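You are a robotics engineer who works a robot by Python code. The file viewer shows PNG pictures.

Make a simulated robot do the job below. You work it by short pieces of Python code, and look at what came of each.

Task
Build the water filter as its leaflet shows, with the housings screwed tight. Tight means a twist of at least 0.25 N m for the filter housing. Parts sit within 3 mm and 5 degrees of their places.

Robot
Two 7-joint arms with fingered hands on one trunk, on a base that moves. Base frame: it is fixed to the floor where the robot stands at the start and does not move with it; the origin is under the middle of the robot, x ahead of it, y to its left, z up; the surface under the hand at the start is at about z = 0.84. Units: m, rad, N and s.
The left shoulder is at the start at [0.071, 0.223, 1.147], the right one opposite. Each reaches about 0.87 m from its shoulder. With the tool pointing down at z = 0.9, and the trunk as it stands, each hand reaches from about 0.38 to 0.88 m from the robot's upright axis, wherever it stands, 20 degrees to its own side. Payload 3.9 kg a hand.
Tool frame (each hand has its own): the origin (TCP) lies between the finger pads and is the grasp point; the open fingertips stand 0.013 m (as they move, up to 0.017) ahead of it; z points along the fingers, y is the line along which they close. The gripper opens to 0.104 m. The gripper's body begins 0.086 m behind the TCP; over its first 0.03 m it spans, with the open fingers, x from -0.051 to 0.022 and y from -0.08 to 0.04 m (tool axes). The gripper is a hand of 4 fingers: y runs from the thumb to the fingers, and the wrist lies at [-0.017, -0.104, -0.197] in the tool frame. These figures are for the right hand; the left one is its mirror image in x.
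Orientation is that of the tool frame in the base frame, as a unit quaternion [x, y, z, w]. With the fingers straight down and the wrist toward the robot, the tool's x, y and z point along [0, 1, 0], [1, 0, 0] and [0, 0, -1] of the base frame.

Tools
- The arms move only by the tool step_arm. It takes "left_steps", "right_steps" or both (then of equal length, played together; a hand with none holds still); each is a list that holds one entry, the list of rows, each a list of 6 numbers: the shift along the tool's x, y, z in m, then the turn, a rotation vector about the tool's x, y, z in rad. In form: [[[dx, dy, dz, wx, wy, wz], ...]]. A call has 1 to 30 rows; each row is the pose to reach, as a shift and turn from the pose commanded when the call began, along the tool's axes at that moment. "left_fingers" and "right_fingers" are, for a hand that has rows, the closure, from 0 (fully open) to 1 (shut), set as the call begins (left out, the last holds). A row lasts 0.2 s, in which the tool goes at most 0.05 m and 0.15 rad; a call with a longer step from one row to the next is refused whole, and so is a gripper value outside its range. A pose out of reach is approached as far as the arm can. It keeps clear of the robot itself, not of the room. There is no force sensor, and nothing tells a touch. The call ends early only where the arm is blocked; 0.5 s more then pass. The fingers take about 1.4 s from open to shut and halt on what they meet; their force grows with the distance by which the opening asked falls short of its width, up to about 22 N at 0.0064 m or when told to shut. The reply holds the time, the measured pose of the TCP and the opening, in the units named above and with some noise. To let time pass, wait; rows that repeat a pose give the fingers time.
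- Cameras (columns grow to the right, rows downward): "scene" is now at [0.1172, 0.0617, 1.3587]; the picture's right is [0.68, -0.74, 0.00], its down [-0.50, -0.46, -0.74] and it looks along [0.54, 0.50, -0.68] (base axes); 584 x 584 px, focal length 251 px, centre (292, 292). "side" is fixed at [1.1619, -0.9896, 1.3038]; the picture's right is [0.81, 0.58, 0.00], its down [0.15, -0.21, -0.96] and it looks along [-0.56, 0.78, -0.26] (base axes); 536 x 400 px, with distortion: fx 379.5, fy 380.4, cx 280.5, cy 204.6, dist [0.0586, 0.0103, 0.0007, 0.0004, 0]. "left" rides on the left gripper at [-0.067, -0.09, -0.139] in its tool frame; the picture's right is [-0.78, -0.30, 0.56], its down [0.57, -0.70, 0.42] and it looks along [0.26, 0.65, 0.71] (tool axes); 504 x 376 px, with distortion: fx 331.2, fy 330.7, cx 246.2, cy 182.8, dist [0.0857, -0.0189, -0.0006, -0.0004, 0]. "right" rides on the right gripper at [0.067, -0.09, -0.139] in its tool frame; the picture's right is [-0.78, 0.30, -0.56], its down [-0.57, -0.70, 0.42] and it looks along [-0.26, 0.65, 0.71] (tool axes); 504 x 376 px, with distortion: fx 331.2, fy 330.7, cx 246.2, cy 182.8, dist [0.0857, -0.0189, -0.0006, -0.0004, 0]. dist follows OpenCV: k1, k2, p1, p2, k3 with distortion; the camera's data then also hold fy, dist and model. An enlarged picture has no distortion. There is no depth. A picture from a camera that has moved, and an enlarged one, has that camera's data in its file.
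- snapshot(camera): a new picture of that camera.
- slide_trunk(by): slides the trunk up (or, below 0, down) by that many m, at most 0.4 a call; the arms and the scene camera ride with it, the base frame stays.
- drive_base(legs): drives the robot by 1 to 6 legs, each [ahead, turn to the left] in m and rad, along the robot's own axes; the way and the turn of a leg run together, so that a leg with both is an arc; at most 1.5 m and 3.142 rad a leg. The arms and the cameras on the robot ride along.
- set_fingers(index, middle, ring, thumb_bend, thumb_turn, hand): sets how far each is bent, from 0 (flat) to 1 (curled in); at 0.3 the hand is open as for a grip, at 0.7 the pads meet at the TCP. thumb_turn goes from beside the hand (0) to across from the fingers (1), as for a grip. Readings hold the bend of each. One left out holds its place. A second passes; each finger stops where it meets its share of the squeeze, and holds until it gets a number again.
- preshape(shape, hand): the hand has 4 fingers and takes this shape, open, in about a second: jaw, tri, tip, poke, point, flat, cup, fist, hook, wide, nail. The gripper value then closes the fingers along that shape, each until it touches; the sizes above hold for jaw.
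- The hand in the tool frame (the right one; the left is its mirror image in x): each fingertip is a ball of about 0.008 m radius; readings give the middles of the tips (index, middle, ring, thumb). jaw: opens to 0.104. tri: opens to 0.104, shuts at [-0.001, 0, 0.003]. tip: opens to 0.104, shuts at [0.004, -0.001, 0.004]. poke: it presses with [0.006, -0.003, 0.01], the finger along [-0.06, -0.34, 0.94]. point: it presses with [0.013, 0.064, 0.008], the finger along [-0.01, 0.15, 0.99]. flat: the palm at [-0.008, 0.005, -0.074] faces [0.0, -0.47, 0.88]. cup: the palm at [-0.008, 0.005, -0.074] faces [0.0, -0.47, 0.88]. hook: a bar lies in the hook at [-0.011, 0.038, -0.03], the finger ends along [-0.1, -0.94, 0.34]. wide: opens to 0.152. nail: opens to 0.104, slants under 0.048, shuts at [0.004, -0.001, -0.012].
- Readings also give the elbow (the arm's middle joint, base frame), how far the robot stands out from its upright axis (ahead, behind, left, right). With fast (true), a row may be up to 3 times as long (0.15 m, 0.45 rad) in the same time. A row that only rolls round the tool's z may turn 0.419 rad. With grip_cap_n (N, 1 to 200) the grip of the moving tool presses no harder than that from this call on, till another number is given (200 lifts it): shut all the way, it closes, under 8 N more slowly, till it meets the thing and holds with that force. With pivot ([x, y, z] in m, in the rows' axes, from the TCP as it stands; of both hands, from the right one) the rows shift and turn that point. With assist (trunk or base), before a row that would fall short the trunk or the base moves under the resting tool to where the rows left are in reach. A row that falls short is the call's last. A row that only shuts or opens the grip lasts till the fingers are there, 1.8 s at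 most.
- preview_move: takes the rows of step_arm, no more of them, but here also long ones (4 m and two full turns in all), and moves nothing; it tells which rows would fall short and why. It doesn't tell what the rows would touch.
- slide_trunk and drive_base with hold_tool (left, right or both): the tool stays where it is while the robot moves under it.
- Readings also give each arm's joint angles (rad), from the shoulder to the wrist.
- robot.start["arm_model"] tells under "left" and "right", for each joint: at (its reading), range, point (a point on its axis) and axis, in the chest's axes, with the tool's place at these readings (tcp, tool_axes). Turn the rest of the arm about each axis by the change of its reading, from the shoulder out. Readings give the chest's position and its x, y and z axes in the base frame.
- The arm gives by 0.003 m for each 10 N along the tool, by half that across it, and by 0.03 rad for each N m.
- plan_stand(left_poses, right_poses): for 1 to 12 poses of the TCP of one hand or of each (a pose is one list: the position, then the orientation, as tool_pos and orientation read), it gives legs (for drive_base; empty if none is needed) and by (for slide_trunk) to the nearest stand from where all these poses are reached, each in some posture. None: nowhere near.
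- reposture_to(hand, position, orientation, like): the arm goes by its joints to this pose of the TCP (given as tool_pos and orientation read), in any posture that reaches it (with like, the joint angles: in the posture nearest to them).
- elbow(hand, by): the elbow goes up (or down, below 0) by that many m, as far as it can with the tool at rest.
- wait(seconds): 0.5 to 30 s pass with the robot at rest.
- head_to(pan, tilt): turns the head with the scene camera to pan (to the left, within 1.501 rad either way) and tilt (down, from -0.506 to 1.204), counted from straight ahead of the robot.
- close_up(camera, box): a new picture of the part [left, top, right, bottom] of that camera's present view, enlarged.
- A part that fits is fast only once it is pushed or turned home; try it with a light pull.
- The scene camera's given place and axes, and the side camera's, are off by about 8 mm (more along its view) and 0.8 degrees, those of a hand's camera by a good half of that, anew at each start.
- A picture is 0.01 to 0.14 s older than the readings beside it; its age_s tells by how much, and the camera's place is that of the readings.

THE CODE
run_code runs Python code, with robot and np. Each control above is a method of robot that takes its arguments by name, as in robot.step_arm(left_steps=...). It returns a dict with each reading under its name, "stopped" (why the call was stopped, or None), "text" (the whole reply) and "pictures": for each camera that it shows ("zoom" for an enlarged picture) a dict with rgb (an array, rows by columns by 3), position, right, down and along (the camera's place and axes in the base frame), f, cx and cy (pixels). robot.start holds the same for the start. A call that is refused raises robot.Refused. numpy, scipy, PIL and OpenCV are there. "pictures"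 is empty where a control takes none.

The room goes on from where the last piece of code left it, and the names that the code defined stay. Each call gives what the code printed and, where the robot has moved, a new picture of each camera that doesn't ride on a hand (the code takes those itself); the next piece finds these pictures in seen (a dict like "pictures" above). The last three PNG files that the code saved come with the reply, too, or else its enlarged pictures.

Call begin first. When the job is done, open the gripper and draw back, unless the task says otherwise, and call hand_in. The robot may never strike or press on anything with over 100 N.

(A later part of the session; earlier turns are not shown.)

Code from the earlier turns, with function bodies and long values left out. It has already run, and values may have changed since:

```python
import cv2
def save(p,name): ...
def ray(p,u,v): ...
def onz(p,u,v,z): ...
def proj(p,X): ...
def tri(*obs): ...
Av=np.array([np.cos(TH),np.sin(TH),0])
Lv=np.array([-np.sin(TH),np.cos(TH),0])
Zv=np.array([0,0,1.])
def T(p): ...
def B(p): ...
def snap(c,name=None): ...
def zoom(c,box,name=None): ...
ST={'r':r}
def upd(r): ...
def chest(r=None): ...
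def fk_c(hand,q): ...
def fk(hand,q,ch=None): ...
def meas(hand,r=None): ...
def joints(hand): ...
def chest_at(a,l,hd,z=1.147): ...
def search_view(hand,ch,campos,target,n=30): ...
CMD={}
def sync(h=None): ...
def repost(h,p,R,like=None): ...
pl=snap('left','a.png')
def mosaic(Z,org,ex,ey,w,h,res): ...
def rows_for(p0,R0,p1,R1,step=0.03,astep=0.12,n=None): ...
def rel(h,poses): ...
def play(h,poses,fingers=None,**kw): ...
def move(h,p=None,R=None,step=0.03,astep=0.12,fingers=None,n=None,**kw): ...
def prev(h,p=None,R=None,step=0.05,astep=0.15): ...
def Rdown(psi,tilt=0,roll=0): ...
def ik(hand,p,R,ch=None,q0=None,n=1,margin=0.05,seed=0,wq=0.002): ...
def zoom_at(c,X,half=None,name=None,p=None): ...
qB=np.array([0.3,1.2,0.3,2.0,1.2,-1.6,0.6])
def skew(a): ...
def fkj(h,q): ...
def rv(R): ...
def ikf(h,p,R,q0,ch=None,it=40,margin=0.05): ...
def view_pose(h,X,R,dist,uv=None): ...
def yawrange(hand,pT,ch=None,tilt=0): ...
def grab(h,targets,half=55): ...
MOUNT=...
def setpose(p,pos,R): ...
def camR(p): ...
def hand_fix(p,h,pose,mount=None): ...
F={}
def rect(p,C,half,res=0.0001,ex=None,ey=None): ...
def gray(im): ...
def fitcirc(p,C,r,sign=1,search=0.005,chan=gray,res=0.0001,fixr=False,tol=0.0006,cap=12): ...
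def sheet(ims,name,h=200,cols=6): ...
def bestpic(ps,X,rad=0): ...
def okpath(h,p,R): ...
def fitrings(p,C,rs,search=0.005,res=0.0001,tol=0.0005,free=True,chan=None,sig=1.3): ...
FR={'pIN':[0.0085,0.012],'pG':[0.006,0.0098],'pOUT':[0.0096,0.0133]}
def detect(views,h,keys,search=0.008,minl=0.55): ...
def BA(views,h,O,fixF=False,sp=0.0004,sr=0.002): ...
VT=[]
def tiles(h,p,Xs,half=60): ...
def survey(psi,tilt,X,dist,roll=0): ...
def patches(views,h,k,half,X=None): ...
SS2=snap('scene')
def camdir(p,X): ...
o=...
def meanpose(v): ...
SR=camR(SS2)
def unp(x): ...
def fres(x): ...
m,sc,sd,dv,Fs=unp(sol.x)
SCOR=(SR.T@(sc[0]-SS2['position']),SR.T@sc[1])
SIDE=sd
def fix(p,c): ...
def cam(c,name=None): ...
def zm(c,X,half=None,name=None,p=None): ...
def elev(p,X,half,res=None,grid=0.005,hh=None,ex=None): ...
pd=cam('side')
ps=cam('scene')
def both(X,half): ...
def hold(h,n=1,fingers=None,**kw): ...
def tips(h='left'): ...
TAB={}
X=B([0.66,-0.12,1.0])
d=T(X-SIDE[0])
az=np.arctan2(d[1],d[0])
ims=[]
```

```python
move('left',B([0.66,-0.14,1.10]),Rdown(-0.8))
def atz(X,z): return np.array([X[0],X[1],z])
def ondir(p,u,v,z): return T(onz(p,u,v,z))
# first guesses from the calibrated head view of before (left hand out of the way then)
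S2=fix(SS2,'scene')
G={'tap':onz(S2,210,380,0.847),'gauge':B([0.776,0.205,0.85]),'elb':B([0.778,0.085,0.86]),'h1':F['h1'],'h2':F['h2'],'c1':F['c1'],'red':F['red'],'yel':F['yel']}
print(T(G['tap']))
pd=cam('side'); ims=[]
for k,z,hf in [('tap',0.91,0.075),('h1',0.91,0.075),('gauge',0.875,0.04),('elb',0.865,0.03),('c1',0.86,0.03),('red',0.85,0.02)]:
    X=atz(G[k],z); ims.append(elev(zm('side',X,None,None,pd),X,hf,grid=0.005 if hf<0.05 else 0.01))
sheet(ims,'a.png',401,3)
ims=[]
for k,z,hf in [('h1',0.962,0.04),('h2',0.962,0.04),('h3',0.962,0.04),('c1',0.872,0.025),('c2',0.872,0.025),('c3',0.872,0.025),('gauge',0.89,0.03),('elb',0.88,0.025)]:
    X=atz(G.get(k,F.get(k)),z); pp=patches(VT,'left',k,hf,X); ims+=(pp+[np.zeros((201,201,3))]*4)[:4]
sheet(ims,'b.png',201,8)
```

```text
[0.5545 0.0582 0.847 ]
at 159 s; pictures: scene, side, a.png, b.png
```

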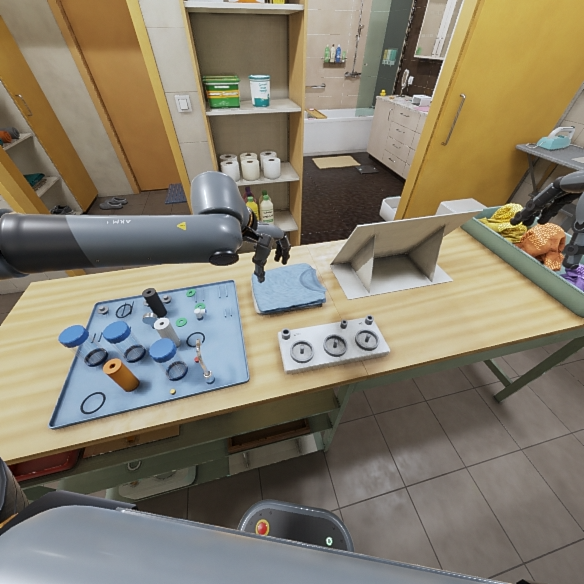

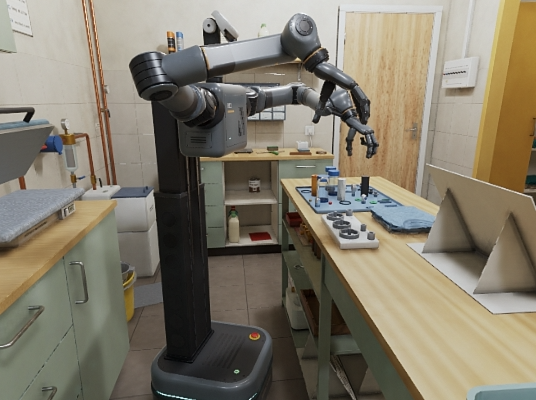

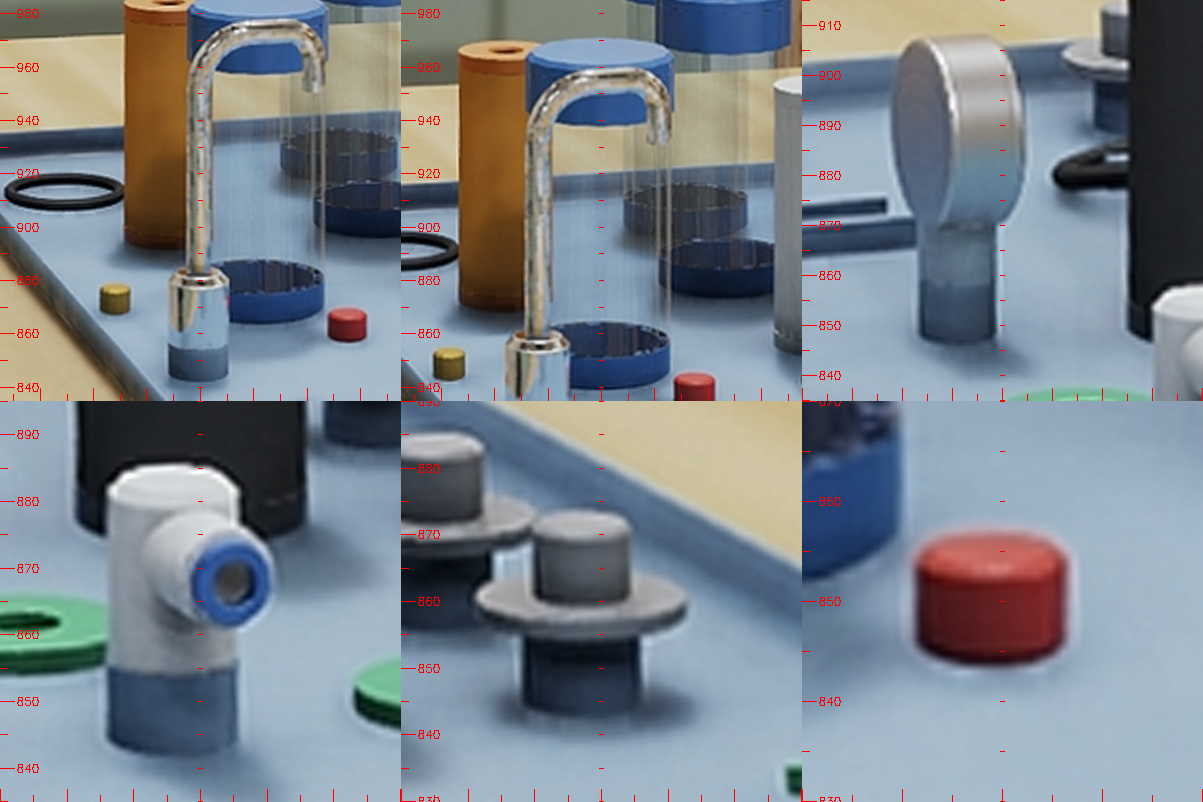

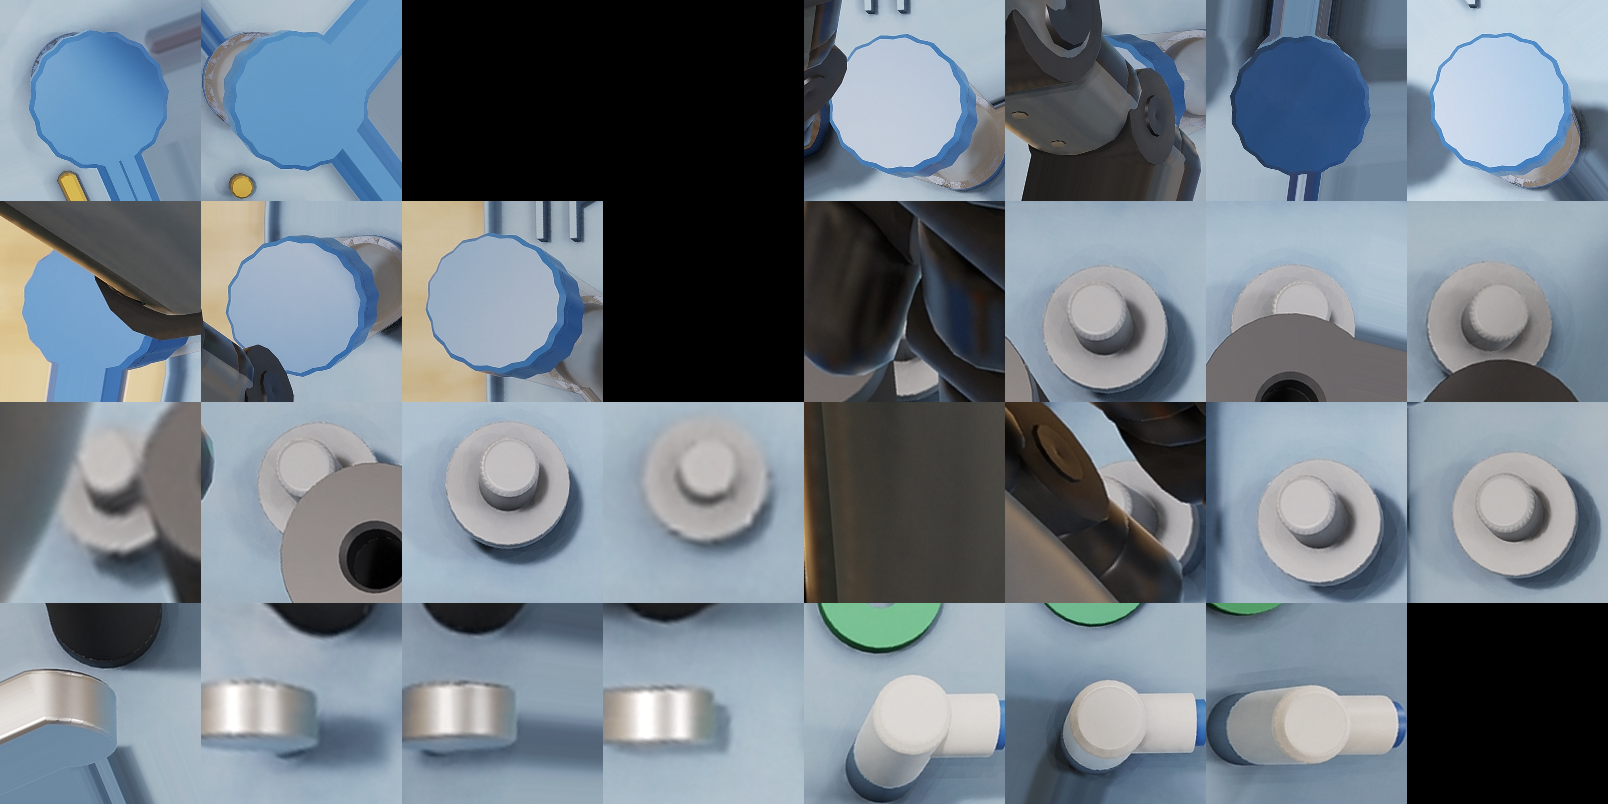

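```python
ZT=0.8453
for k,v in dict(h1=(0.600,0.141,0.963),h2=(0.683,0.259,0.963),h3=(0.695,0.360,0.963),c1=(0.8715,0.190,0.872),c2=(0.8725,0.251,0.872),c3=(0.871,0.382,0.872),gauge=(0.772,0.2205,0.905),elb=(0.7735,0.0835,0.883),tap=(0.555,0.058,0.975),red=(0.621,0.089,0.855),yel=(0.542,0.1475,0.855),o2=(0.856,0.321,0.853)).items(): F[k]=B(v)
# obstacles: upright cylinders (centre xy, radius, z low, z top)
OB={}
def setob(k,X,r,z0=0.84,z1=None): OB[k]=(np.array(X[:2]),r,z0,X[2] if z1 is None else z1)
for k in ['white','black','orange']: setob(k,F[k],0.019)
for k in ['h1','h2','h3']: setob(k,F[k],0.029)
for k in ['c1','c2','c3']: setob(k,F[k],0.0075); setob(k+'_d',F[k],0.016,0.84,0.861)
setob('gauge',F['gauge'],0.019); setob('elb',F['elb'],0.010); setob('elb_n',F['elb']-0.016*Lv,0.009,0.865,0.882)
setob('tap',F['tap'],0.005); setob('tap_b',F['tap'],0.011,0.84,0.883)
for i,d in enumerate((0.012,0.024,0.036,0.046)): setob('tap_%d'%i,F['tap']+d*Av,0.007,0.95,0.977)
setob('red',F['red'],0.008); setob('yel',F['yel'],0.0065)
for k in ['pIN','pG','pOUT']: setob(k,F[k],FR[k][1])
for i in '123': setob('post'+i,atz(F['s'+i],0.897),0.0055)
def handcaps(shape,gap,h='left'):
    y=gap/2+0.008; k=(y-0.0398)
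    if shape=='nail':
        idx=[(-0.009,y,-0.012,.008),(-0.010,y+0.018,-0.018,.009),(-0.012,min(0.04+0.6*y,0.06),-0.04,.0095),(-0.013,0.030,-0.080,.0105)]
        th=[(0,-y,-0.013,.008),(0,-y-0.022,-0.022,.0105),(0,-0.042-0.2*y,-0.051,.011),(-0.002,-0.030,-0.092,.018)]
    else:
        idx=[(-0.010,y,0.004,.009),(-0.011,y+0.006-0.15*k,-0.010,.009),(-0.012,0.047+0.5*k,-0.034,.0095),(-0.013,0.030,-0.080,.0105)]
        th=[(0,-y,0.003,.009),(0,-y-0.006+0.15*k,-0.017,.0105),(0,-0.046-0.4*k,-0.049,.011),(-0.002,-0.030,-0.092,.018)]
    cur=lambda x:[(x,-0.007,-0.052,.008),(x,-0.002,-0.037,.009),(x+0.002,0.023,-0.033,.0095),(x+0.003,0.027,-0.079,.0105)]
    st=lambda x:[(x,y,0.004,.009),(x,y+0.011-0.15*k,-0.010,.009),(x,0.056+0.5*k,-0.037,.0095),(x,0.030,-0.080,.0105)]
    ch=[idx,th,st(0.0113) if shape in('tri','jaw') else cur(0.011),st(0.034) if shape=='jaw' else cur(0.030)]
    for x in (-0.008,0.013,0.034): ch.append([(x,0.022,-0.086,.014),(x,-0.05,-0.118,.015)])
    ch+=[[(0.017,-0.06,-0.14,.034),(0.017,-0.10,-0.195,.046)],[(-0.015,-0.07,-0.135,.008),(-0.07,-0.098,-0.148,.019)]]
    S=[]
    for c in ch:
        c=np.array(c)
        for a,b in zip(c[:-1],c[1:]):
            for t in np.linspace(0,1,max(2,int(np.linalg.norm(a[:3]-b[:3])/0.006))): S.append(a+(b-a)*t)
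    S=np.array(S)
    if h=='right': S[:,0]*=-1
    return S
def clear(p,R,shape,gap,skip=(),h='left',up=0.0):
    S=handcaps(shape,gap,h); X=p+S[:,:3]@R.T; best=(9,'')
    for k,(c,r,z0,z1) in OB.items():
        if k.split('_')[0] in skip: continue
        dh=np.hypot(X[:,0]-c[0],X[:,1]-c[1])-r; dz=np.maximum(X[:,2]-z1,(z0-up)-X[:,2])
        d=np.where((dh>0)&(dz>0),np.hypot(dh,dz),np.maximum(dh,dz))-S[:,3]
        if d.min()<best[0]: best=(round(float(d.min()),4),k)
    return best
def scan(X,shape,gap,skip=(),off=(0,0,0),h='left',rng_=range(-180,180,15),tilt=0):
    c,C=chest(); sh=T(c+C@np.array([0.07,0.223 if h=='left' else -0.223,0])); x=T(X); psi0=np.arctan2(x[1]-sh[1],x[0]-sh[0])
    R=Rdown(psi0,tilt); e,q0=ikf(h,X-R@np.array(off),R,qB,it=100); out=[]
    for d in rng_:
        q=q0; psi=np.radians(d)
        for s_ in np.linspace(psi0,psi,int(abs(psi-psi0)/0.2)+2):
            R=Rdown(s_,tilt); e,q=ikf(h,X-R@np.array(off),R,q)
        if e<0.002: out.append((d,)+clear(X-R@np.array(off),R,shape,gap,skip,h,up=0.2))
    return out
for k in ['o1','o2','o3']: print(k,scan(atz(F[k],0.8585),'tri',0.062))
```

```text
o1 [(-180, 0.0102, 'red'), (-165, 0.0132, 'red'), (-150, 0.0146, 'red'), (-135, 0.0079, 'white'), (-120, 0.0005, 'white'), (-105, -0.0083, 'white'), (-90, -0.0137, 'white'), (-75, -0.0089, 'white'), (-60, 0.0015, 'white'), (-45, 0.0053, 'white'), (-30, 0.0029, 'white'), (-15, 0.0006, 'white'), (0, -0.0021, 'white'), (15, -0.0066, 'white'), (30, -0.0114, 'white'), (45, -0.0096, 'white'), (60, -0.0085, 'white'), (75, -0.0218, 'white'), (90, -0.016, 'white'), (105, -0.0147, 'white'), (120, -0.0086, 'white'), (135, 0.0024, 'white'), (150, 0.0084, 'h1'), (165, 0.0104, 'red')]
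o2 [(-30, 0.0177, 'c2_d'), (-15, 0.0246, 'c3'), (0, 0.0203, 'c3'), (15, 0.0161, 'c3'), (30, 0.0093, 'c3_d'), (45, 0.0003, 'c3_d'), (60, -0.0046, 'c3'), (75, -0.0015, 'c3_d'), (90, -0.0024, 'c3_d')]
o3 [(-180, 0.0196, 'orange'), (-165, 0.02, 'orange'), (-150, 0.017, 'orange'), (-135, 0.0127, 'orange'), (-120, 0.0132, 'orange'), (-105, 0.0106, 'orange'), (-90, 0.0016, 'orange'), (-75, 0.0022, 'orange'), (-60, 0.0092, 'orange'), (-45, 0.0116, 'orange'), (-30, 0.0199, 'orange'), (-15, 0.0309, 'orange'), (0, 0.039, 'h3'), (15, 0.0429, 'h3'), (30, 0.0446, 'orange'), (45, 0.0383, 'orange'), (60, 0.031, 'orange'), (75, 0.0235, 'orange'), (90, 0.0147, 'orange'), (105, 0.0102, 'orange'), (120, 0.0121, 'orange'), (135, 0.0175, 'orange'), (150, 0.0161, 'orange'), (165, 0.0175, 'orange')]
at 159 s; pictures: none, as the robot has not moved
```

```python
def go(h,p,R=None,**kw):
    R=CMD[h][1] if R is None else R
    if not okpath(h,p,R): raise RuntimeError('not reachable')
    return move(h,p,R,**kw)
def stat(h='left'):
    r=ST['r']; print('tcp',T(meas(h)[0]),'cmd',T(CMD[h][0]),'gap',r[h+'_finger_gap'],'tips',(tips(h)*1000).round(1).tolist(),'elbow',T(r[h+'_elbow']),'q',joints(h))
R=Rdown(np.radians(-15))
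go('left',B([0.70,0.12,1.06]),R)
go('left',atz(F['o3'],1.04),R); stat()
go('left',atz(F['o3'],0.875),R,fingers=0.35); stat()
pl=cam('left','a.png'); z=zm('left',F['o3'],90,None,pl)
o=fitrings(z,F['o3'],FR['o3']); print(T(o['C']),T(F['o3']),o['inl'])
X=atz(F['o3'],0.865)
sheet([o['vis'],elev(zm('side',X),X,0.05),elev(zm('scene',X),X,0.05)],'b.png',401,3)
```

```text
preview: left hand would fall short: row 6 (row 6: joint 2 at its end (1 is at the shoulder); short by 0.028 m and 0.0 rad; another posture of the arm reaches the last pose; with assist the robot looks for a place from which the rows are in reach)
left finger
Traceback (most recent call last):
  File "code40", line 10, in <module>
    go('left',atz(F['o3'],1.04),R); stat()
    ~~^^^^^^^^^^^^^^^^^^^^^^^^^^^^
  File "code40", line 4, in go
    if not okpath(h,p,R): raise RuntimeError('not reachable')
                          ^^^^^^^^^^^^^^^^^^^^^^^^^^^^^^^^^^^
RuntimeError: not reachable
at 161 s; pictures: scene, side
```

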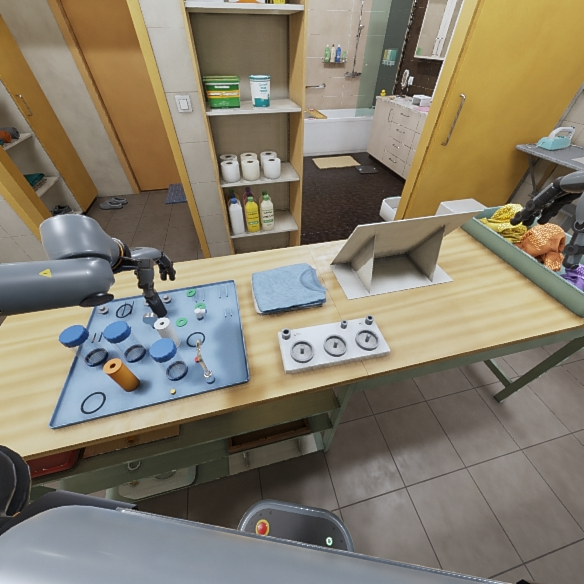

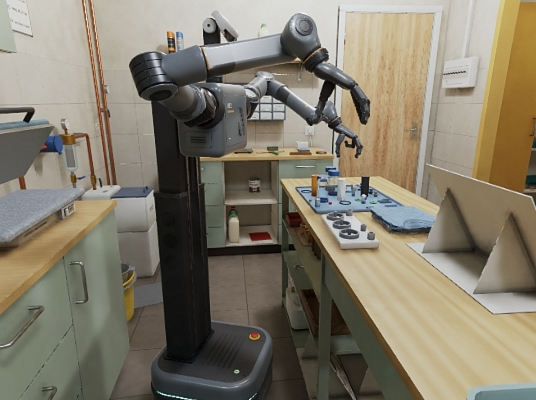

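```python
stat()
def family(h,p,R,n=25,seed=1):
    rg=np.random.default_rng(seed); out=[]
    for i in range(n):
        e,q=ikf(h,p,R,qB+rg.normal(0,0.6,7),it=80)
        if e<0.001 and q[5]<0: out.append((T(fk(h,q)[2][3]),q))
    out.sort(key=lambda x:x[0][2]); return out
for z in (1.04,0.86):
    print(z)
    for el,q in family('left',atz(F['o3'],z),R)[::3]: print(el,q)
```

```text
tcp [0.7008 0.1213 1.0592] cmd [0.7  0.12 1.06] gap 0.0642 tips [[-10.1, 38.9, 4.0], [10.7, 38.7, 3.9], [30.0, -7.1, -53.6], [0.0, -39.9, 3.1]] elbow [0.3527 0.3878 1.3714] q [ 1.011  1.97  -1.346  2.314  0.99  -0.696  1.121]
1.04
[0.2636 0.2262 0.9945] [-0.0645  0.2307  0.9883  2.3628  0.7003 -1.9326 -0.3961]
[0.2164 0.2747 1.0126] [-0.2722  0.3431  0.9258  2.3757  0.8619 -1.7741 -0.2527]
[0.1799 0.3154 1.0423] [-0.45    0.4568  0.8893  2.3811  0.9806 -1.6153 -0.1492]
[0.1596 0.3399 1.0682] [-0.5658  0.5368  0.8752  2.3826  1.0488 -1.5036 -0.0905]
[0.147  0.3562 1.0898] [-0.6502  0.5968  0.8702  2.3828  1.0942 -1.4198 -0.0516]
[0.133  0.3759 1.1225] [-0.7668  0.6802  0.8703  2.382   1.151  -1.3022 -0.0032]
[0.1158 0.4093 1.2125] [-1.0653  0.8815  0.9109  2.3762  1.2695 -1.0085  0.0975]
[0.5183 0.0399 1.2187] [ 1.3515  0.1899  1.7921  2.1136 -0.7485 -1.9234 -1.7517]
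0.86
[0.2362 0.1272 0.9804] [-0.0252 -0.1284  1.0304  2.0889  0.4581 -1.5502 -0.8405]
[0.1564 0.2243 1.0017] [-0.411   0.1191  0.7012  2.1096  0.6904 -1.3034 -0.5199]
[0.1272 0.2892 1.0406] [-0.601   0.3338  0.5538  2.1142  0.8001 -1.1091 -0.3325]
[0.1205 0.317  1.0635] [-0.6762  0.44    0.4992  2.1143  0.8386 -1.0144 -0.2491]
[0.1188 0.3301 1.0759] [-0.7114  0.4941  0.4745  2.1139  0.8549 -0.9663 -0.2073]
[0.1215 0.3732 1.1255] [-0.8324  0.6989  0.3954  2.1108  0.8942 -0.784  -0.047 ]
[0.1369 0.4052 1.1769] [-0.9415  0.9027  0.3321  2.1029  0.8898 -0.6013  0.1327]
[0.1683 0.4281 1.2359] [-1.067   1.1416  0.2684  2.0804  0.7763 -0.3826  0.4293]
at 161 s; pictures: none, as the robot has not moved
```

```python
def set_elbow(h,z):
    by=z-ST['r'][h+'_elbow'][2]
    if abs(by)>0.02: upd(robot.elbow(hand=h,by=float(by)))
set_elbow('left',1.17); stat()
go('left',atz(F['o3'],1.03),R); stat()
go('left',atz(F['o3'],0.875),R,fingers=0.35); stat()
pl=cam('left','a.png'); z=zm('left',F['o3'],90,None,pl)
o=fitrings(z,F['o3'],FR['o3']); print(T(o['C']),T(F['o3']),o['inl'])
X=atz(F['o3'],0.865)
sheet([o['vis'],elev(zm('side',X),X,0.05),elev(zm('scene',X),X,0.05)],'b.png',401,3)
```

```text
tcp [0.7005 0.1211 1.0592] cmd [0.7  0.12 1.06] gap 0.0642 tips [[-10.1, 38.9, 4.0], [10.7, 38.7, 3.9], [30.0, -7.1, -53.6], [0.0, -39.9, 3.1]] elbow [0.3551 0.3873 1.3682] q [ 1.497  1.967 -1.85   2.314  0.951 -0.717  1.11 ]
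preview: left hand would fall short: row 6 (row 6: joint 2 at its end (1 is at the shoulder); short by 0.012 m and 0.0 rad; another posture of the arm reaches the last pose; with assist the robot looks for a place from which the rows are in reach)
left finger
Traceback (most recent call last):
  File "code42", line 6, in <module>
    go('left',atz(F['o3'],1.03),R); stat()
    ~~^^^^^^^^^^^^^^^^^^^^^^^^^^^^
  File "code40", line 4, in go
    if not okpath(h,p,R): raise RuntimeError('not reachable')
                          ^^^^^^^^^^^^^^^^^^^^^^^^^^^^^^^^^^^
RuntimeError: not reachable
at 163 s; pictures: scene, side
```

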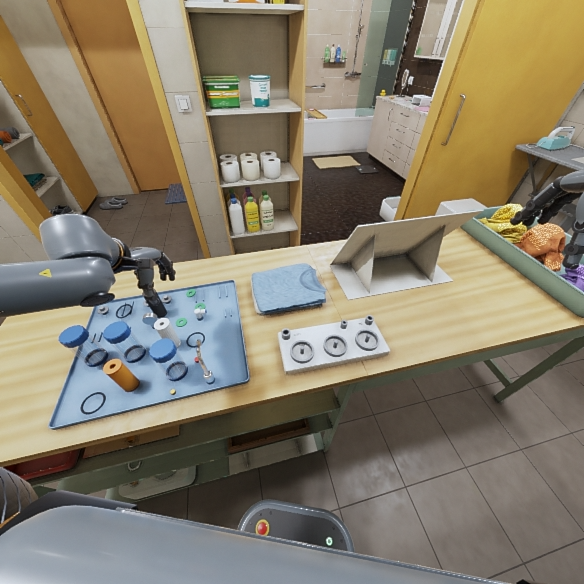

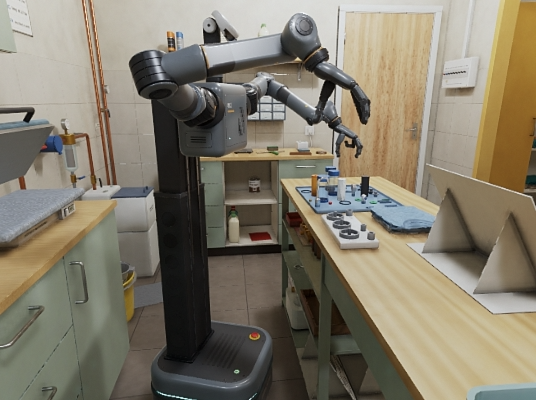

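```python
def pick_posture(h,p,R,zel=1.2):
    fam=[(el,q) for el,q in family(h,p,R,30) if q[1]<1.6 and abs(q[2])<1.4]
    return min(fam,key=lambda x:abs(x[0][2]-zel))
def relax(h,p,R,zel=1.2):
    el,q=pick_posture(h,p,R,zel); print('posture',el,q); return repost(h,p,R,q)
go('left',B([0.70,0.15,1.10]),R)
relax('left',B([0.68,0.22,1.10]),R,1.17); stat()
go('left',atz(F['o3'],1.03),R); stat()
go('left',atz(F['o3'],0.875),R,fingers=0.35); stat()
pl=cam('left','a.png'); z=zm('left',F['o3'],90,None,pl)
o=fitrings(z,F['o3'],FR['o3']); print(T(o['C']),T(F['o3']),o['inl'])
X=atz(F['o3'],0.865)
sheet([o['vis'],elev(zm('side',X),X,0.05),elev(zm('scene',X),X,0.05)],'b.png',401,3)
```

```text
posture [0.2859 0.4104 1.1788] [-0.4011  1.1738  0.548   2.2409  1.0928 -1.3075  0.4585]
tcp [0.6802 0.2204 1.0994] cmd [0.68 0.22 1.1 ] gap 0.0642 tips [[-10.1, 38.9, 4.0], [10.7, 38.7, 3.9], [30.0, -7.1, -53.6], [0.0, -39.9, 3.1]] elbow [0.2863 0.4097 1.1774] q [-0.393  1.155  0.539  2.246  1.073 -1.314  0.456]
tcp [0.5624 0.3365 1.0301] cmd [0.5629 0.3363 1.03  ] gap 0.0642 tips [[-10.1, 38.9, 4.0], [10.7, 38.7, 3.9], [30.0, -7.1, -53.6], [0.0, -39.9, 3.1]] elbow [0.1275 0.3777 1.1317] q [-0.805  0.686  0.84   2.372  1.138 -1.239 -0.007]
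tcp [0.563  0.3365 0.8737] cmd [0.5629 0.3363 0.875 ] gap 0.07 tips [[-11.5, 41.8, 4.6], [10.9, 40.9, 3.5], [30.0, -7.1, -53.6], [0.1, -43.0, 2.8]] elbow [0.1184 0.3412 1.0903] q [-0.75   0.548  0.476  2.138  0.881 -0.944 -0.161]
[0.5635 0.337  0.8478] [0.5629 0.3363 0.8478] 0.7791666666666667
at 171 s; pictures: scene, side, a.png, b.png
```

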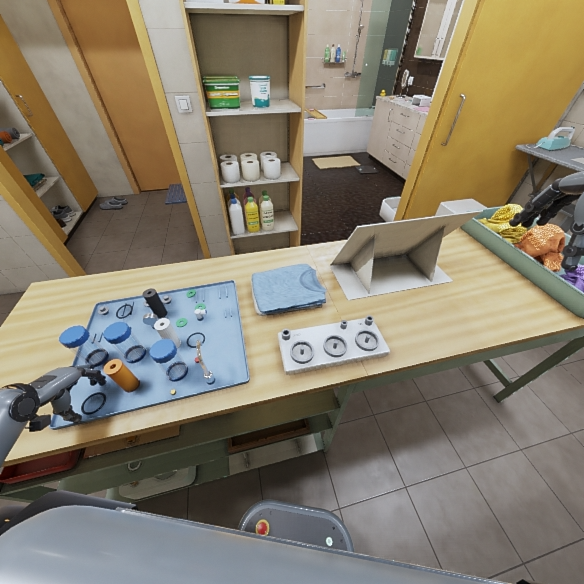

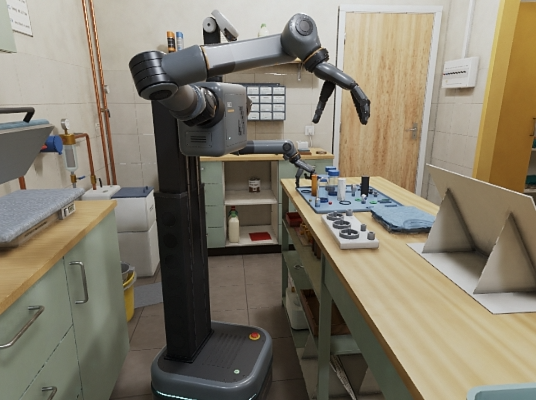

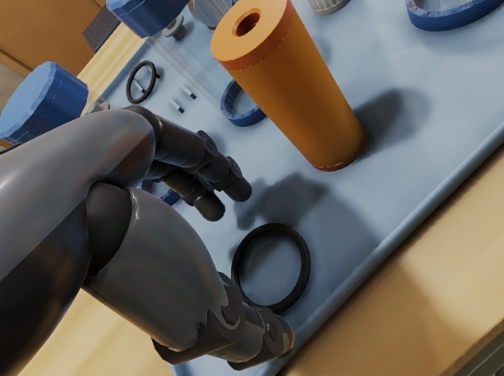

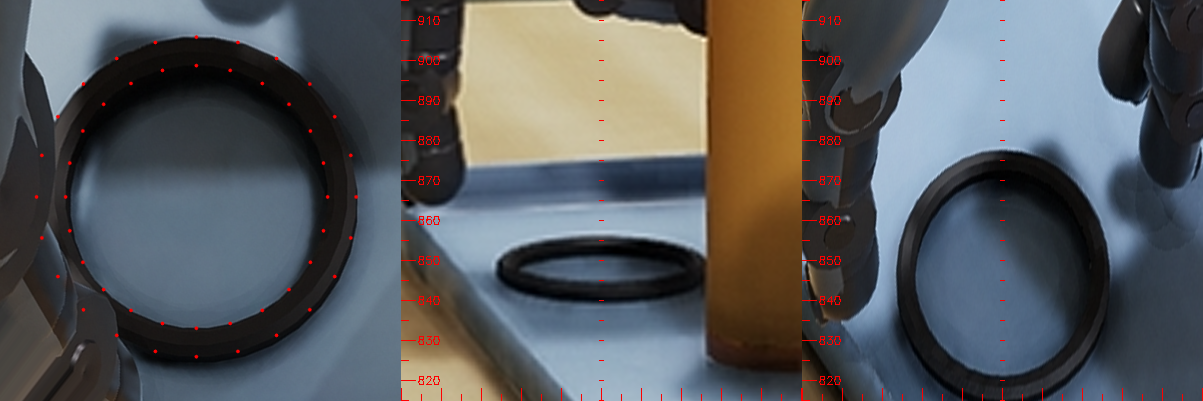

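```python
X=B([0.535,0.31,ZT]); im=rect(pl,X,0.04,0.0002)[0]
for k in range(-40,41,10): cv2.line(im,(0,200-k*5),(15,200-k*5),(255,0,0),1); cv2.putText(im,'%d'%(535+k),(18,204-k*5),0,0.4,(255,0,0),1)
Y=B([0.53,0.05,0.85]); 
sheet([im,elev(zm('side',Y),Y,0.04,ex=Av)],'a.png',401,2)
print(scan(atz(F['o3'],0.8585),'tri',0.058,rng_=range(-60,-20,5)))
```

```text
[(-60, 0.0102, 'orange'), (-55, 0.0102, 'orange'), (-50, 0.0109, 'orange'), (-45, 0.0124, 'orange'), (-40, 0.0145, 'orange'), (-35, 0.0172, 'orange'), (-30, 0.0203, 'orange'), (-25, 0.0237, 'orange')]
at 171 s; pictures: a.png
```

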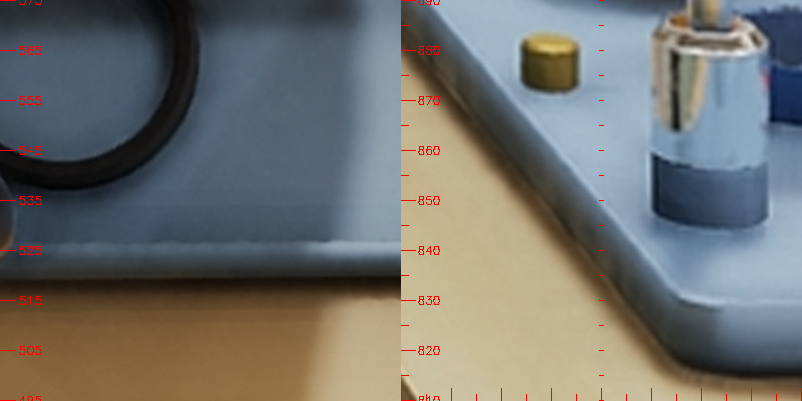

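```python
R=Rdown(np.radians(-42)); Pk=B([0.5633,0.3367,0.875])
go('left',Pk,R,fingers=0.45); stat()
go('left',atz(Pk,0.858),R,step=0.005); stat()
pl=cam('left'); z1=zm('left',F['o3'],90,None,pl)
hold('left',1,1.0,grip_cap_n=5); hold('left',3); stat()
z2=zm('left',F['o3'],90,None,pl)
go('left',atz(Pk,0.870),R,step=0.004); stat()
z3=zm('left',F['o3'],90,None,pl)
X=atz(F['o3'],0.865)
sheet([z1['rgb'],z2['rgb'],z3['rgb']],'a.png',376,3)
sheet([elev(zm('side',X),X,0.05),elev(zm('scene',X),X,0.05)],'b.png',401,3)
```

```text
tcp [0.563  0.3375 0.8761] cmd [0.5633 0.3367 0.875 ] gap 0.0579 tips [[-10.1, 35.2, 4.5], [11.5, 35.7, 3.8], [29.4, -7.0, -52.6], [-0.2, -37.4, 3.8]] elbow [0.1508 0.3788 1.1232] q [-0.744  0.744  0.536  2.002  1.377 -1.026 -0.738]
tcp [0.5634 0.3371 0.858 ] cmd [0.5633 0.3367 0.858 ] gap 0.058 tips [[-10.1, 35.2, 4.5], [11.5, 35.7, 3.8], [29.4, -7.0, -52.6], [-0.2, -37.4, 3.8]] elbow [0.1536 0.3781 1.1187] q [-0.724  0.733  0.501  1.967  1.361 -1.004 -0.761]
tcp [0.565  0.3371 0.8593] cmd [0.5633 0.3367 0.858 ] gap 0.0379 tips [[-9.1, 24.0, 2.1], [11.6, 26.4, 3.0], [29.6, -5.7, -61.9], [0.8, -27.0, 2.7]] elbow [0.1536 0.3781 1.1187] q [-0.726  0.735  0.501  1.969  1.361 -1.005 -0.757]
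tcp [0.5633 0.3365 0.8693] cmd [0.5633 0.3367 0.87  ] gap 0.0254 tips [[-8.4, 19.8, 3.9], [10.5, 19.9, 4.2], [29.6, -7.4, -55.0], [0.3, -21.1, 2.8]] elbow [0.1471 0.3768 1.1211] q [-0.738  0.74   0.525  1.993  1.37  -1.019 -0.742]
at 178 s; pictures: scene, side, a.png, b.png
```

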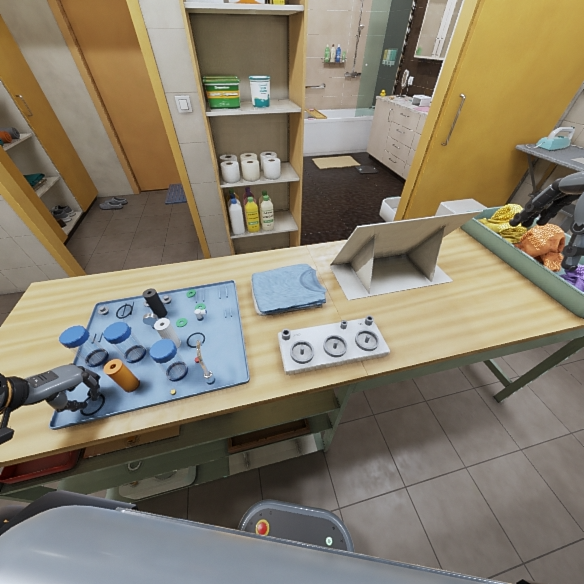

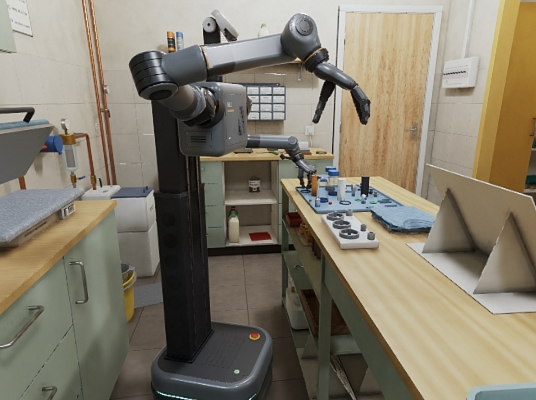

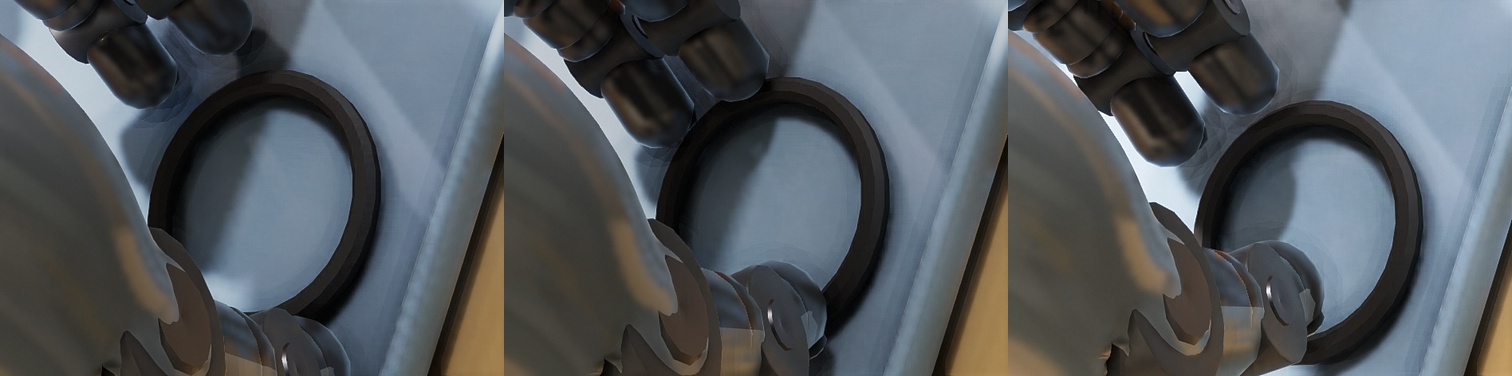

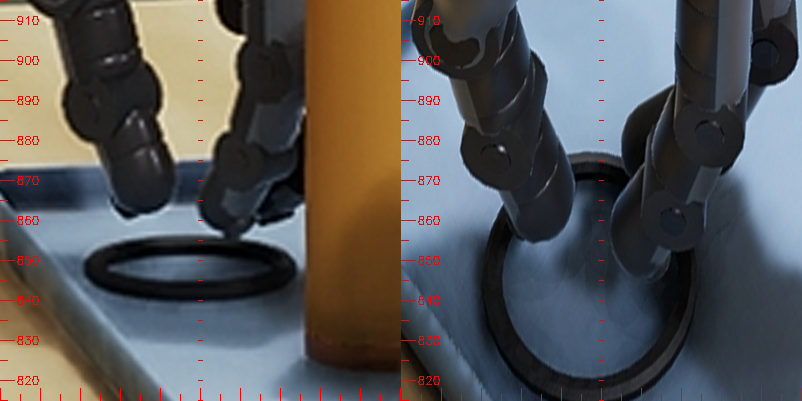

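```python
hold('left',1,0.45); hold('left',2)
def tipzoom(h,Xt,half=42):
    p=dict(position=MOUNT[h][0],right=MOUNT[h][1][:,0],down=MOUNT[h][1][:,1],along=MOUNT[h][1][:,2],f=331.2,fy=330.7,cx=246.2,cy=182.8,dist=[0.0857,-0.0189,-0.0006,-0.0004,0])
    u,v=proj(p,np.array(Xt))[0]; hh=half*376/504; u=np.clip(u,half,504-half); v=np.clip(v,hh,376-hh)
    return fix(zoom(h,[u-half,v-hh,u+half,v+hh]),h)
ims=[]
for z in (0.861,0.859,0.858,0.857,0.856,0.855):
    move('left',atz(Pk,z),R,step=0.004); hold('left',2)
    ims.append(tipzoom('left',[0,0.036,0.004])['rgb']); print(z,T(meas('left')[0]),(tips()*1000).round(1).tolist())
move('left',atz(Pk,0.87),R,step=0.004)
sheet(ims,'a.png',376,3)
```

```text
0.861 [0.5632 0.3366 0.8611] [[-10.0, 35.5, 4.7], [10.7, 35.3, 3.8], [29.6, -6.6, -54.6], [0.2, -37.7, 2.5]]
0.859 [0.5627 0.3363 0.8583] [[-10.0, 35.5, 4.7], [10.7, 35.3, 3.8], [29.6, -6.6, -54.6], [0.2, -37.7, 2.5]]
0.858 [0.5631 0.338  0.8581] [[-10.0, 35.5, 4.7], [10.7, 35.3, 3.8], [29.6, -6.6, -54.6], [0.2, -37.7, 2.5]]
0.857 [0.5634 0.337  0.858 ] [[-10.0, 35.5, 4.7], [10.7, 35.3, 3.8], [29.6, -6.6, -54.6], [0.2, -37.7, 2.5]]
0.856 [0.5634 0.337  0.8576] [[-10.0, 35.5, 4.7], [10.7, 35.3, 3.8], [29.6, -6.6, -54.6], [0.2, -37.7, 2.5]]
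0.855 [0.5632 0.3367 0.8575] [[-10.4, 36.6, 4.2], [10.7, 35.3, 3.8], [29.6, -6.6, -54.6], [-0.5, -36.7, 3.2]]
at 187 s; pictures: scene, side, a.png
```

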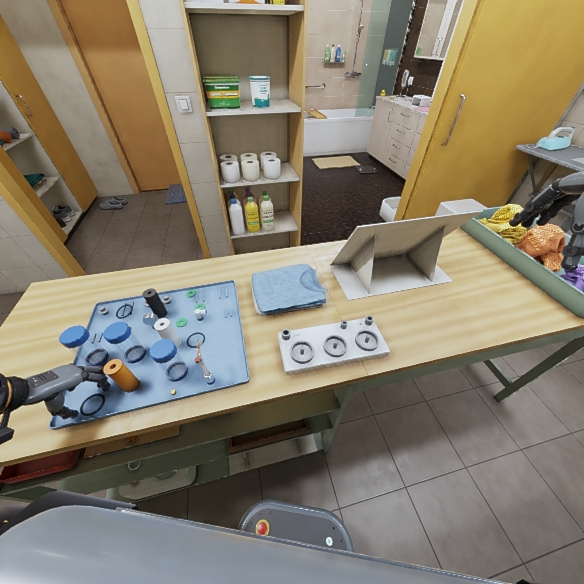

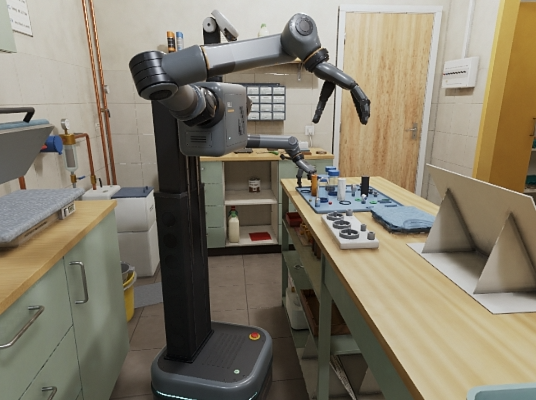

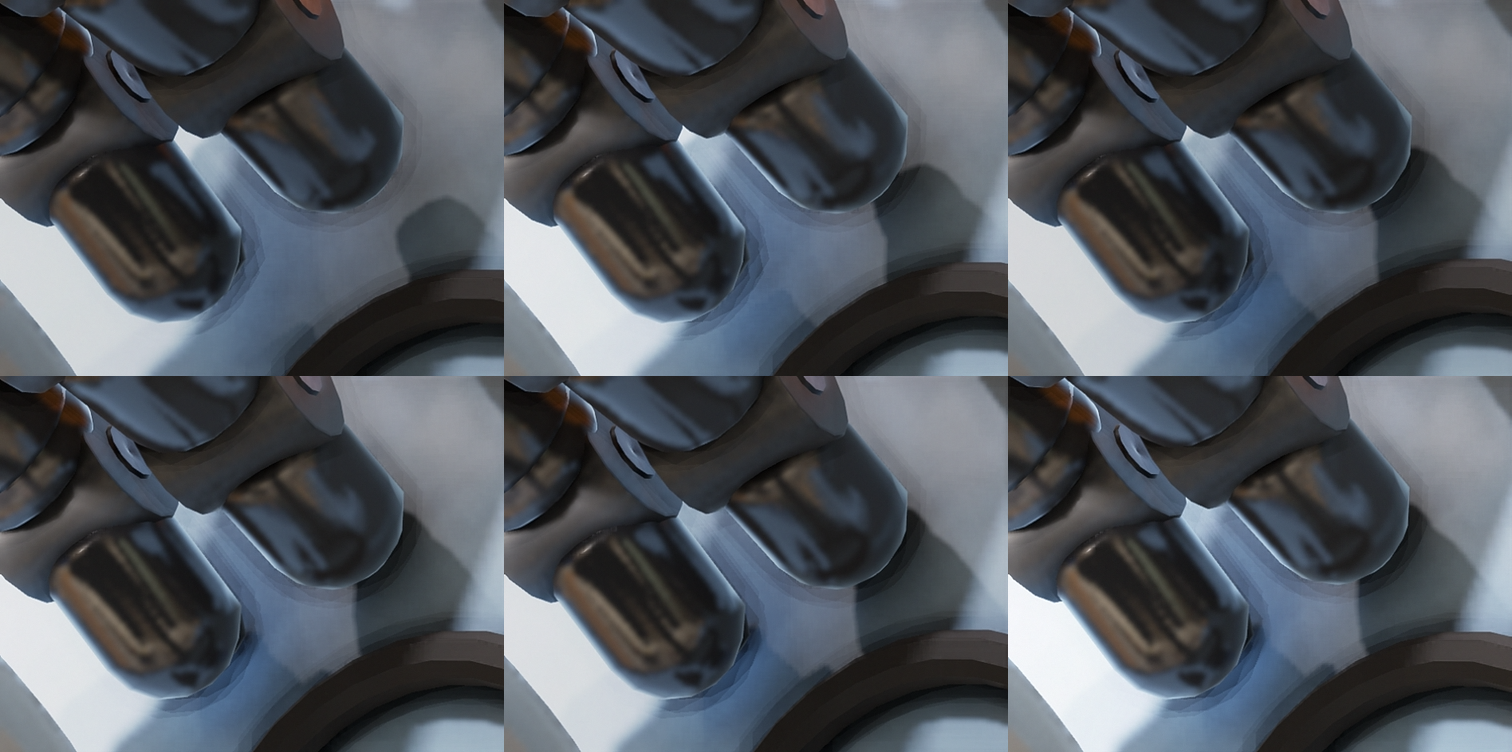

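```python
R=Rdown(np.radians(-10))
go('left',atz(Pk,0.90),R)
upd(robot.preshape(shape='nail',hand='left')); hold('left',1,0.85,grip_cap_n=10); hold('left',2); stat()
pl=cam('left'); o=fitrings(zm('left',F['o3'],90,None,pl),F['o3'],FR['o3']); print(T(o['C']),o['inl'])
C3=0.5*(o['C']+B([0.5633,0.3367,0.8478]))
sk=np.radians(12); rad=R@np.array([-np.sin(sk),np.cos(sk),0]); mid=np.array([-0.0042,-0.001,0])
Pn=C3+0.0243*rad-R@mid
print(clear(atz(Pn,0.849),R,'nail',0.016,up=0.2))
go('left',atz(Pn,0.862),R,step=0.01); stat()
X=atz(Pn,0.86)
sheet([tipzoom('left',[-0.004,0,-0.005],70)['rgb'],elev(zm('side',X),X,0.05),elev(zm('scene',X),X,0.05)],'b.png',401,3)
```

```text
tcp [0.5634 0.3375 0.8999] cmd [0.5633 0.3367 0.9   ] gap 0.0154 tips [[-8.6, 14.5, -12.1], [11.5, -3.3, -46.2], [30.5, -7.4, -53.9], [-0.9, -15.4, -14.3]] elbow [0.1115 0.3471 1.0969] q [-0.773  0.559  0.503  2.208  0.82  -0.981 -0.01 ]
[0.5595 0.3385 0.8478] 0.7416666666666667
(0.0346, 'orange')
tcp [0.587  0.3311 0.8618] cmd [0.5856 0.3325 0.862 ] gap 0.0154 tips [[-8.6, 14.5, -12.1], [11.5, -3.3, -46.2], [30.5, -7.4, -53.9], [-0.9, -15.4, -14.3]] elbow [0.1363 0.3429 1.0815] q [-0.677  0.56   0.412  2.08   0.756 -0.927 -0.016]
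at 194 s; pictures: scene, side, b.png
```

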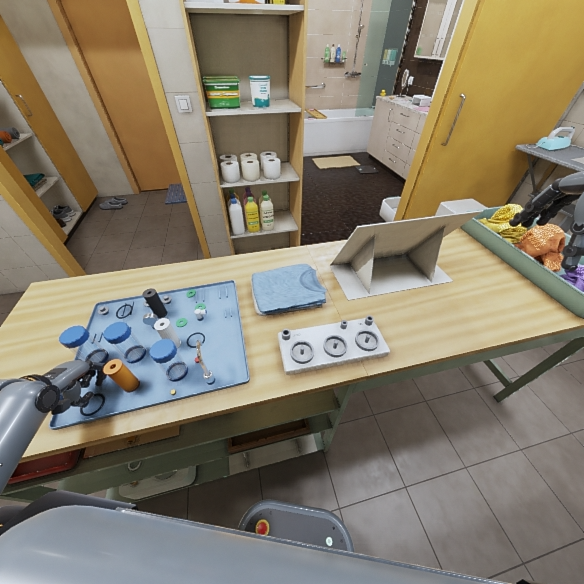

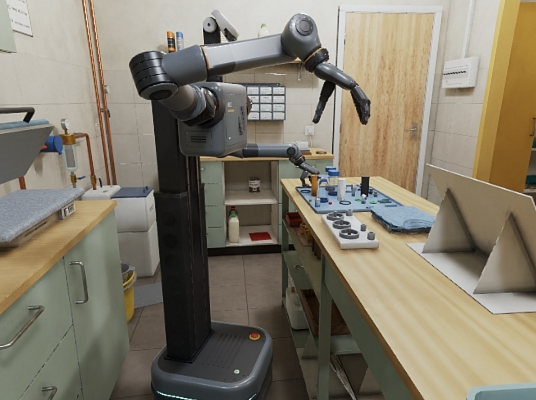

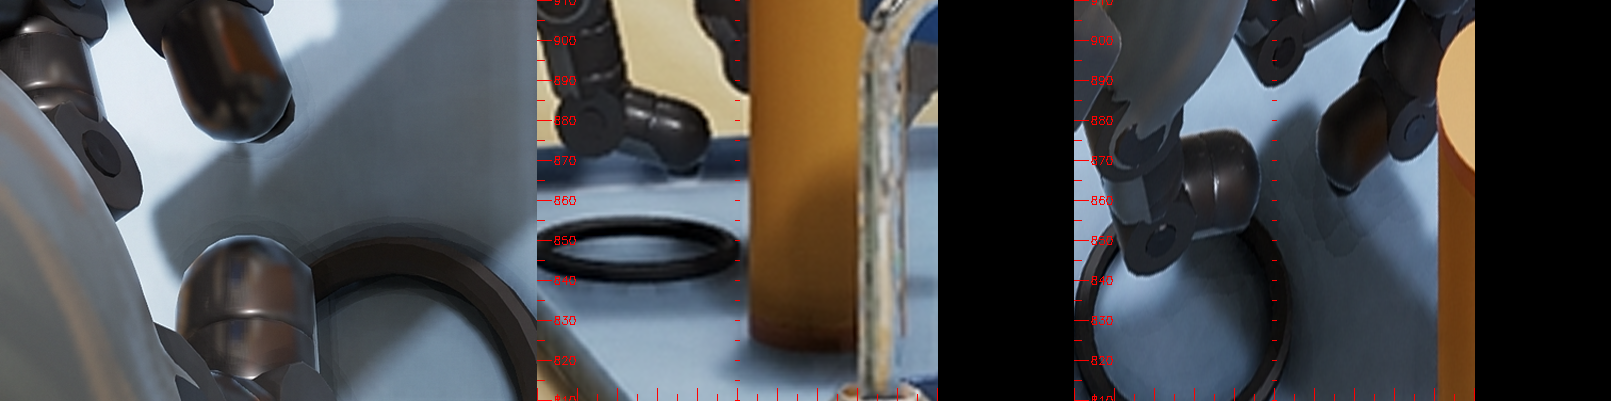

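```python
C3=o['C']; Pn=C3+0.0243*rad-R@mid
go('left',atz(Pn,0.85),R,step=0.006); go('left',atz(Pn,0.8412),R,step=0.003); hold('left',2); stat()
a=tipzoom('left',[-0.004,-0.008,-0.005],70)['rgb']
hold('left',1,1.0,grip_cap_n=5); hold('left',2); stat()
b=tipzoom('left',[-0.004,-0.008,-0.005],70)['rgb']
go('left',atz(Pn,0.858),R,step=0.006); stat()
c_=tipzoom('left',[-0.004,-0.008,-0.005],70)['rgb']
X=atz(C3,0.86)
sheet([a,b,c_],'a.png',376,3)
sheet([elev(zm('side',X),X,0.05),elev(zm('scene',X),X,0.05)],'b.png',401,3)
```

```text
tcp [0.5845 0.3329 0.8404] cmd [0.5837 0.3334 0.8412] gap 0.0154 tips [[-8.6, 14.5, -12.1], [11.5, -3.3, -46.2], [30.5, -7.4, -53.9], [-0.9, -15.4, -14.3]] elbow [0.1365 0.3342 1.0757] q [-0.668  0.543  0.382  2.033  0.742 -0.883 -0.042]
tcp [0.5845 0.3329 0.8404] cmd [0.5837 0.3334 0.8412] gap 0.0001 tips [[-7.8, 3.5, -11.2], [11.1, -3.1, -54.3], [30.5, -6.4, -61.9], [-1.0, -10.4, -12.9]] elbow [0.1365 0.3342 1.0757] q [-0.668  0.543  0.382  2.033  0.742 -0.883 -0.042]
tcp [0.5833 0.3316 0.858 ] cmd [0.5837 0.3334 0.858 ] gap 0.0001 tips [[-7.8, 3.5, -11.2], [10.2, -3.1, -54.9], [29.6, -6.1, -61.5], [-1.0, -10.4, -12.9]] elbow [0.1356 0.3402 1.0823] q [-0.681  0.557  0.408  2.073  0.756 -0.915 -0.023]
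at 199 s; pictures: scene, side, a.png, b.png
```

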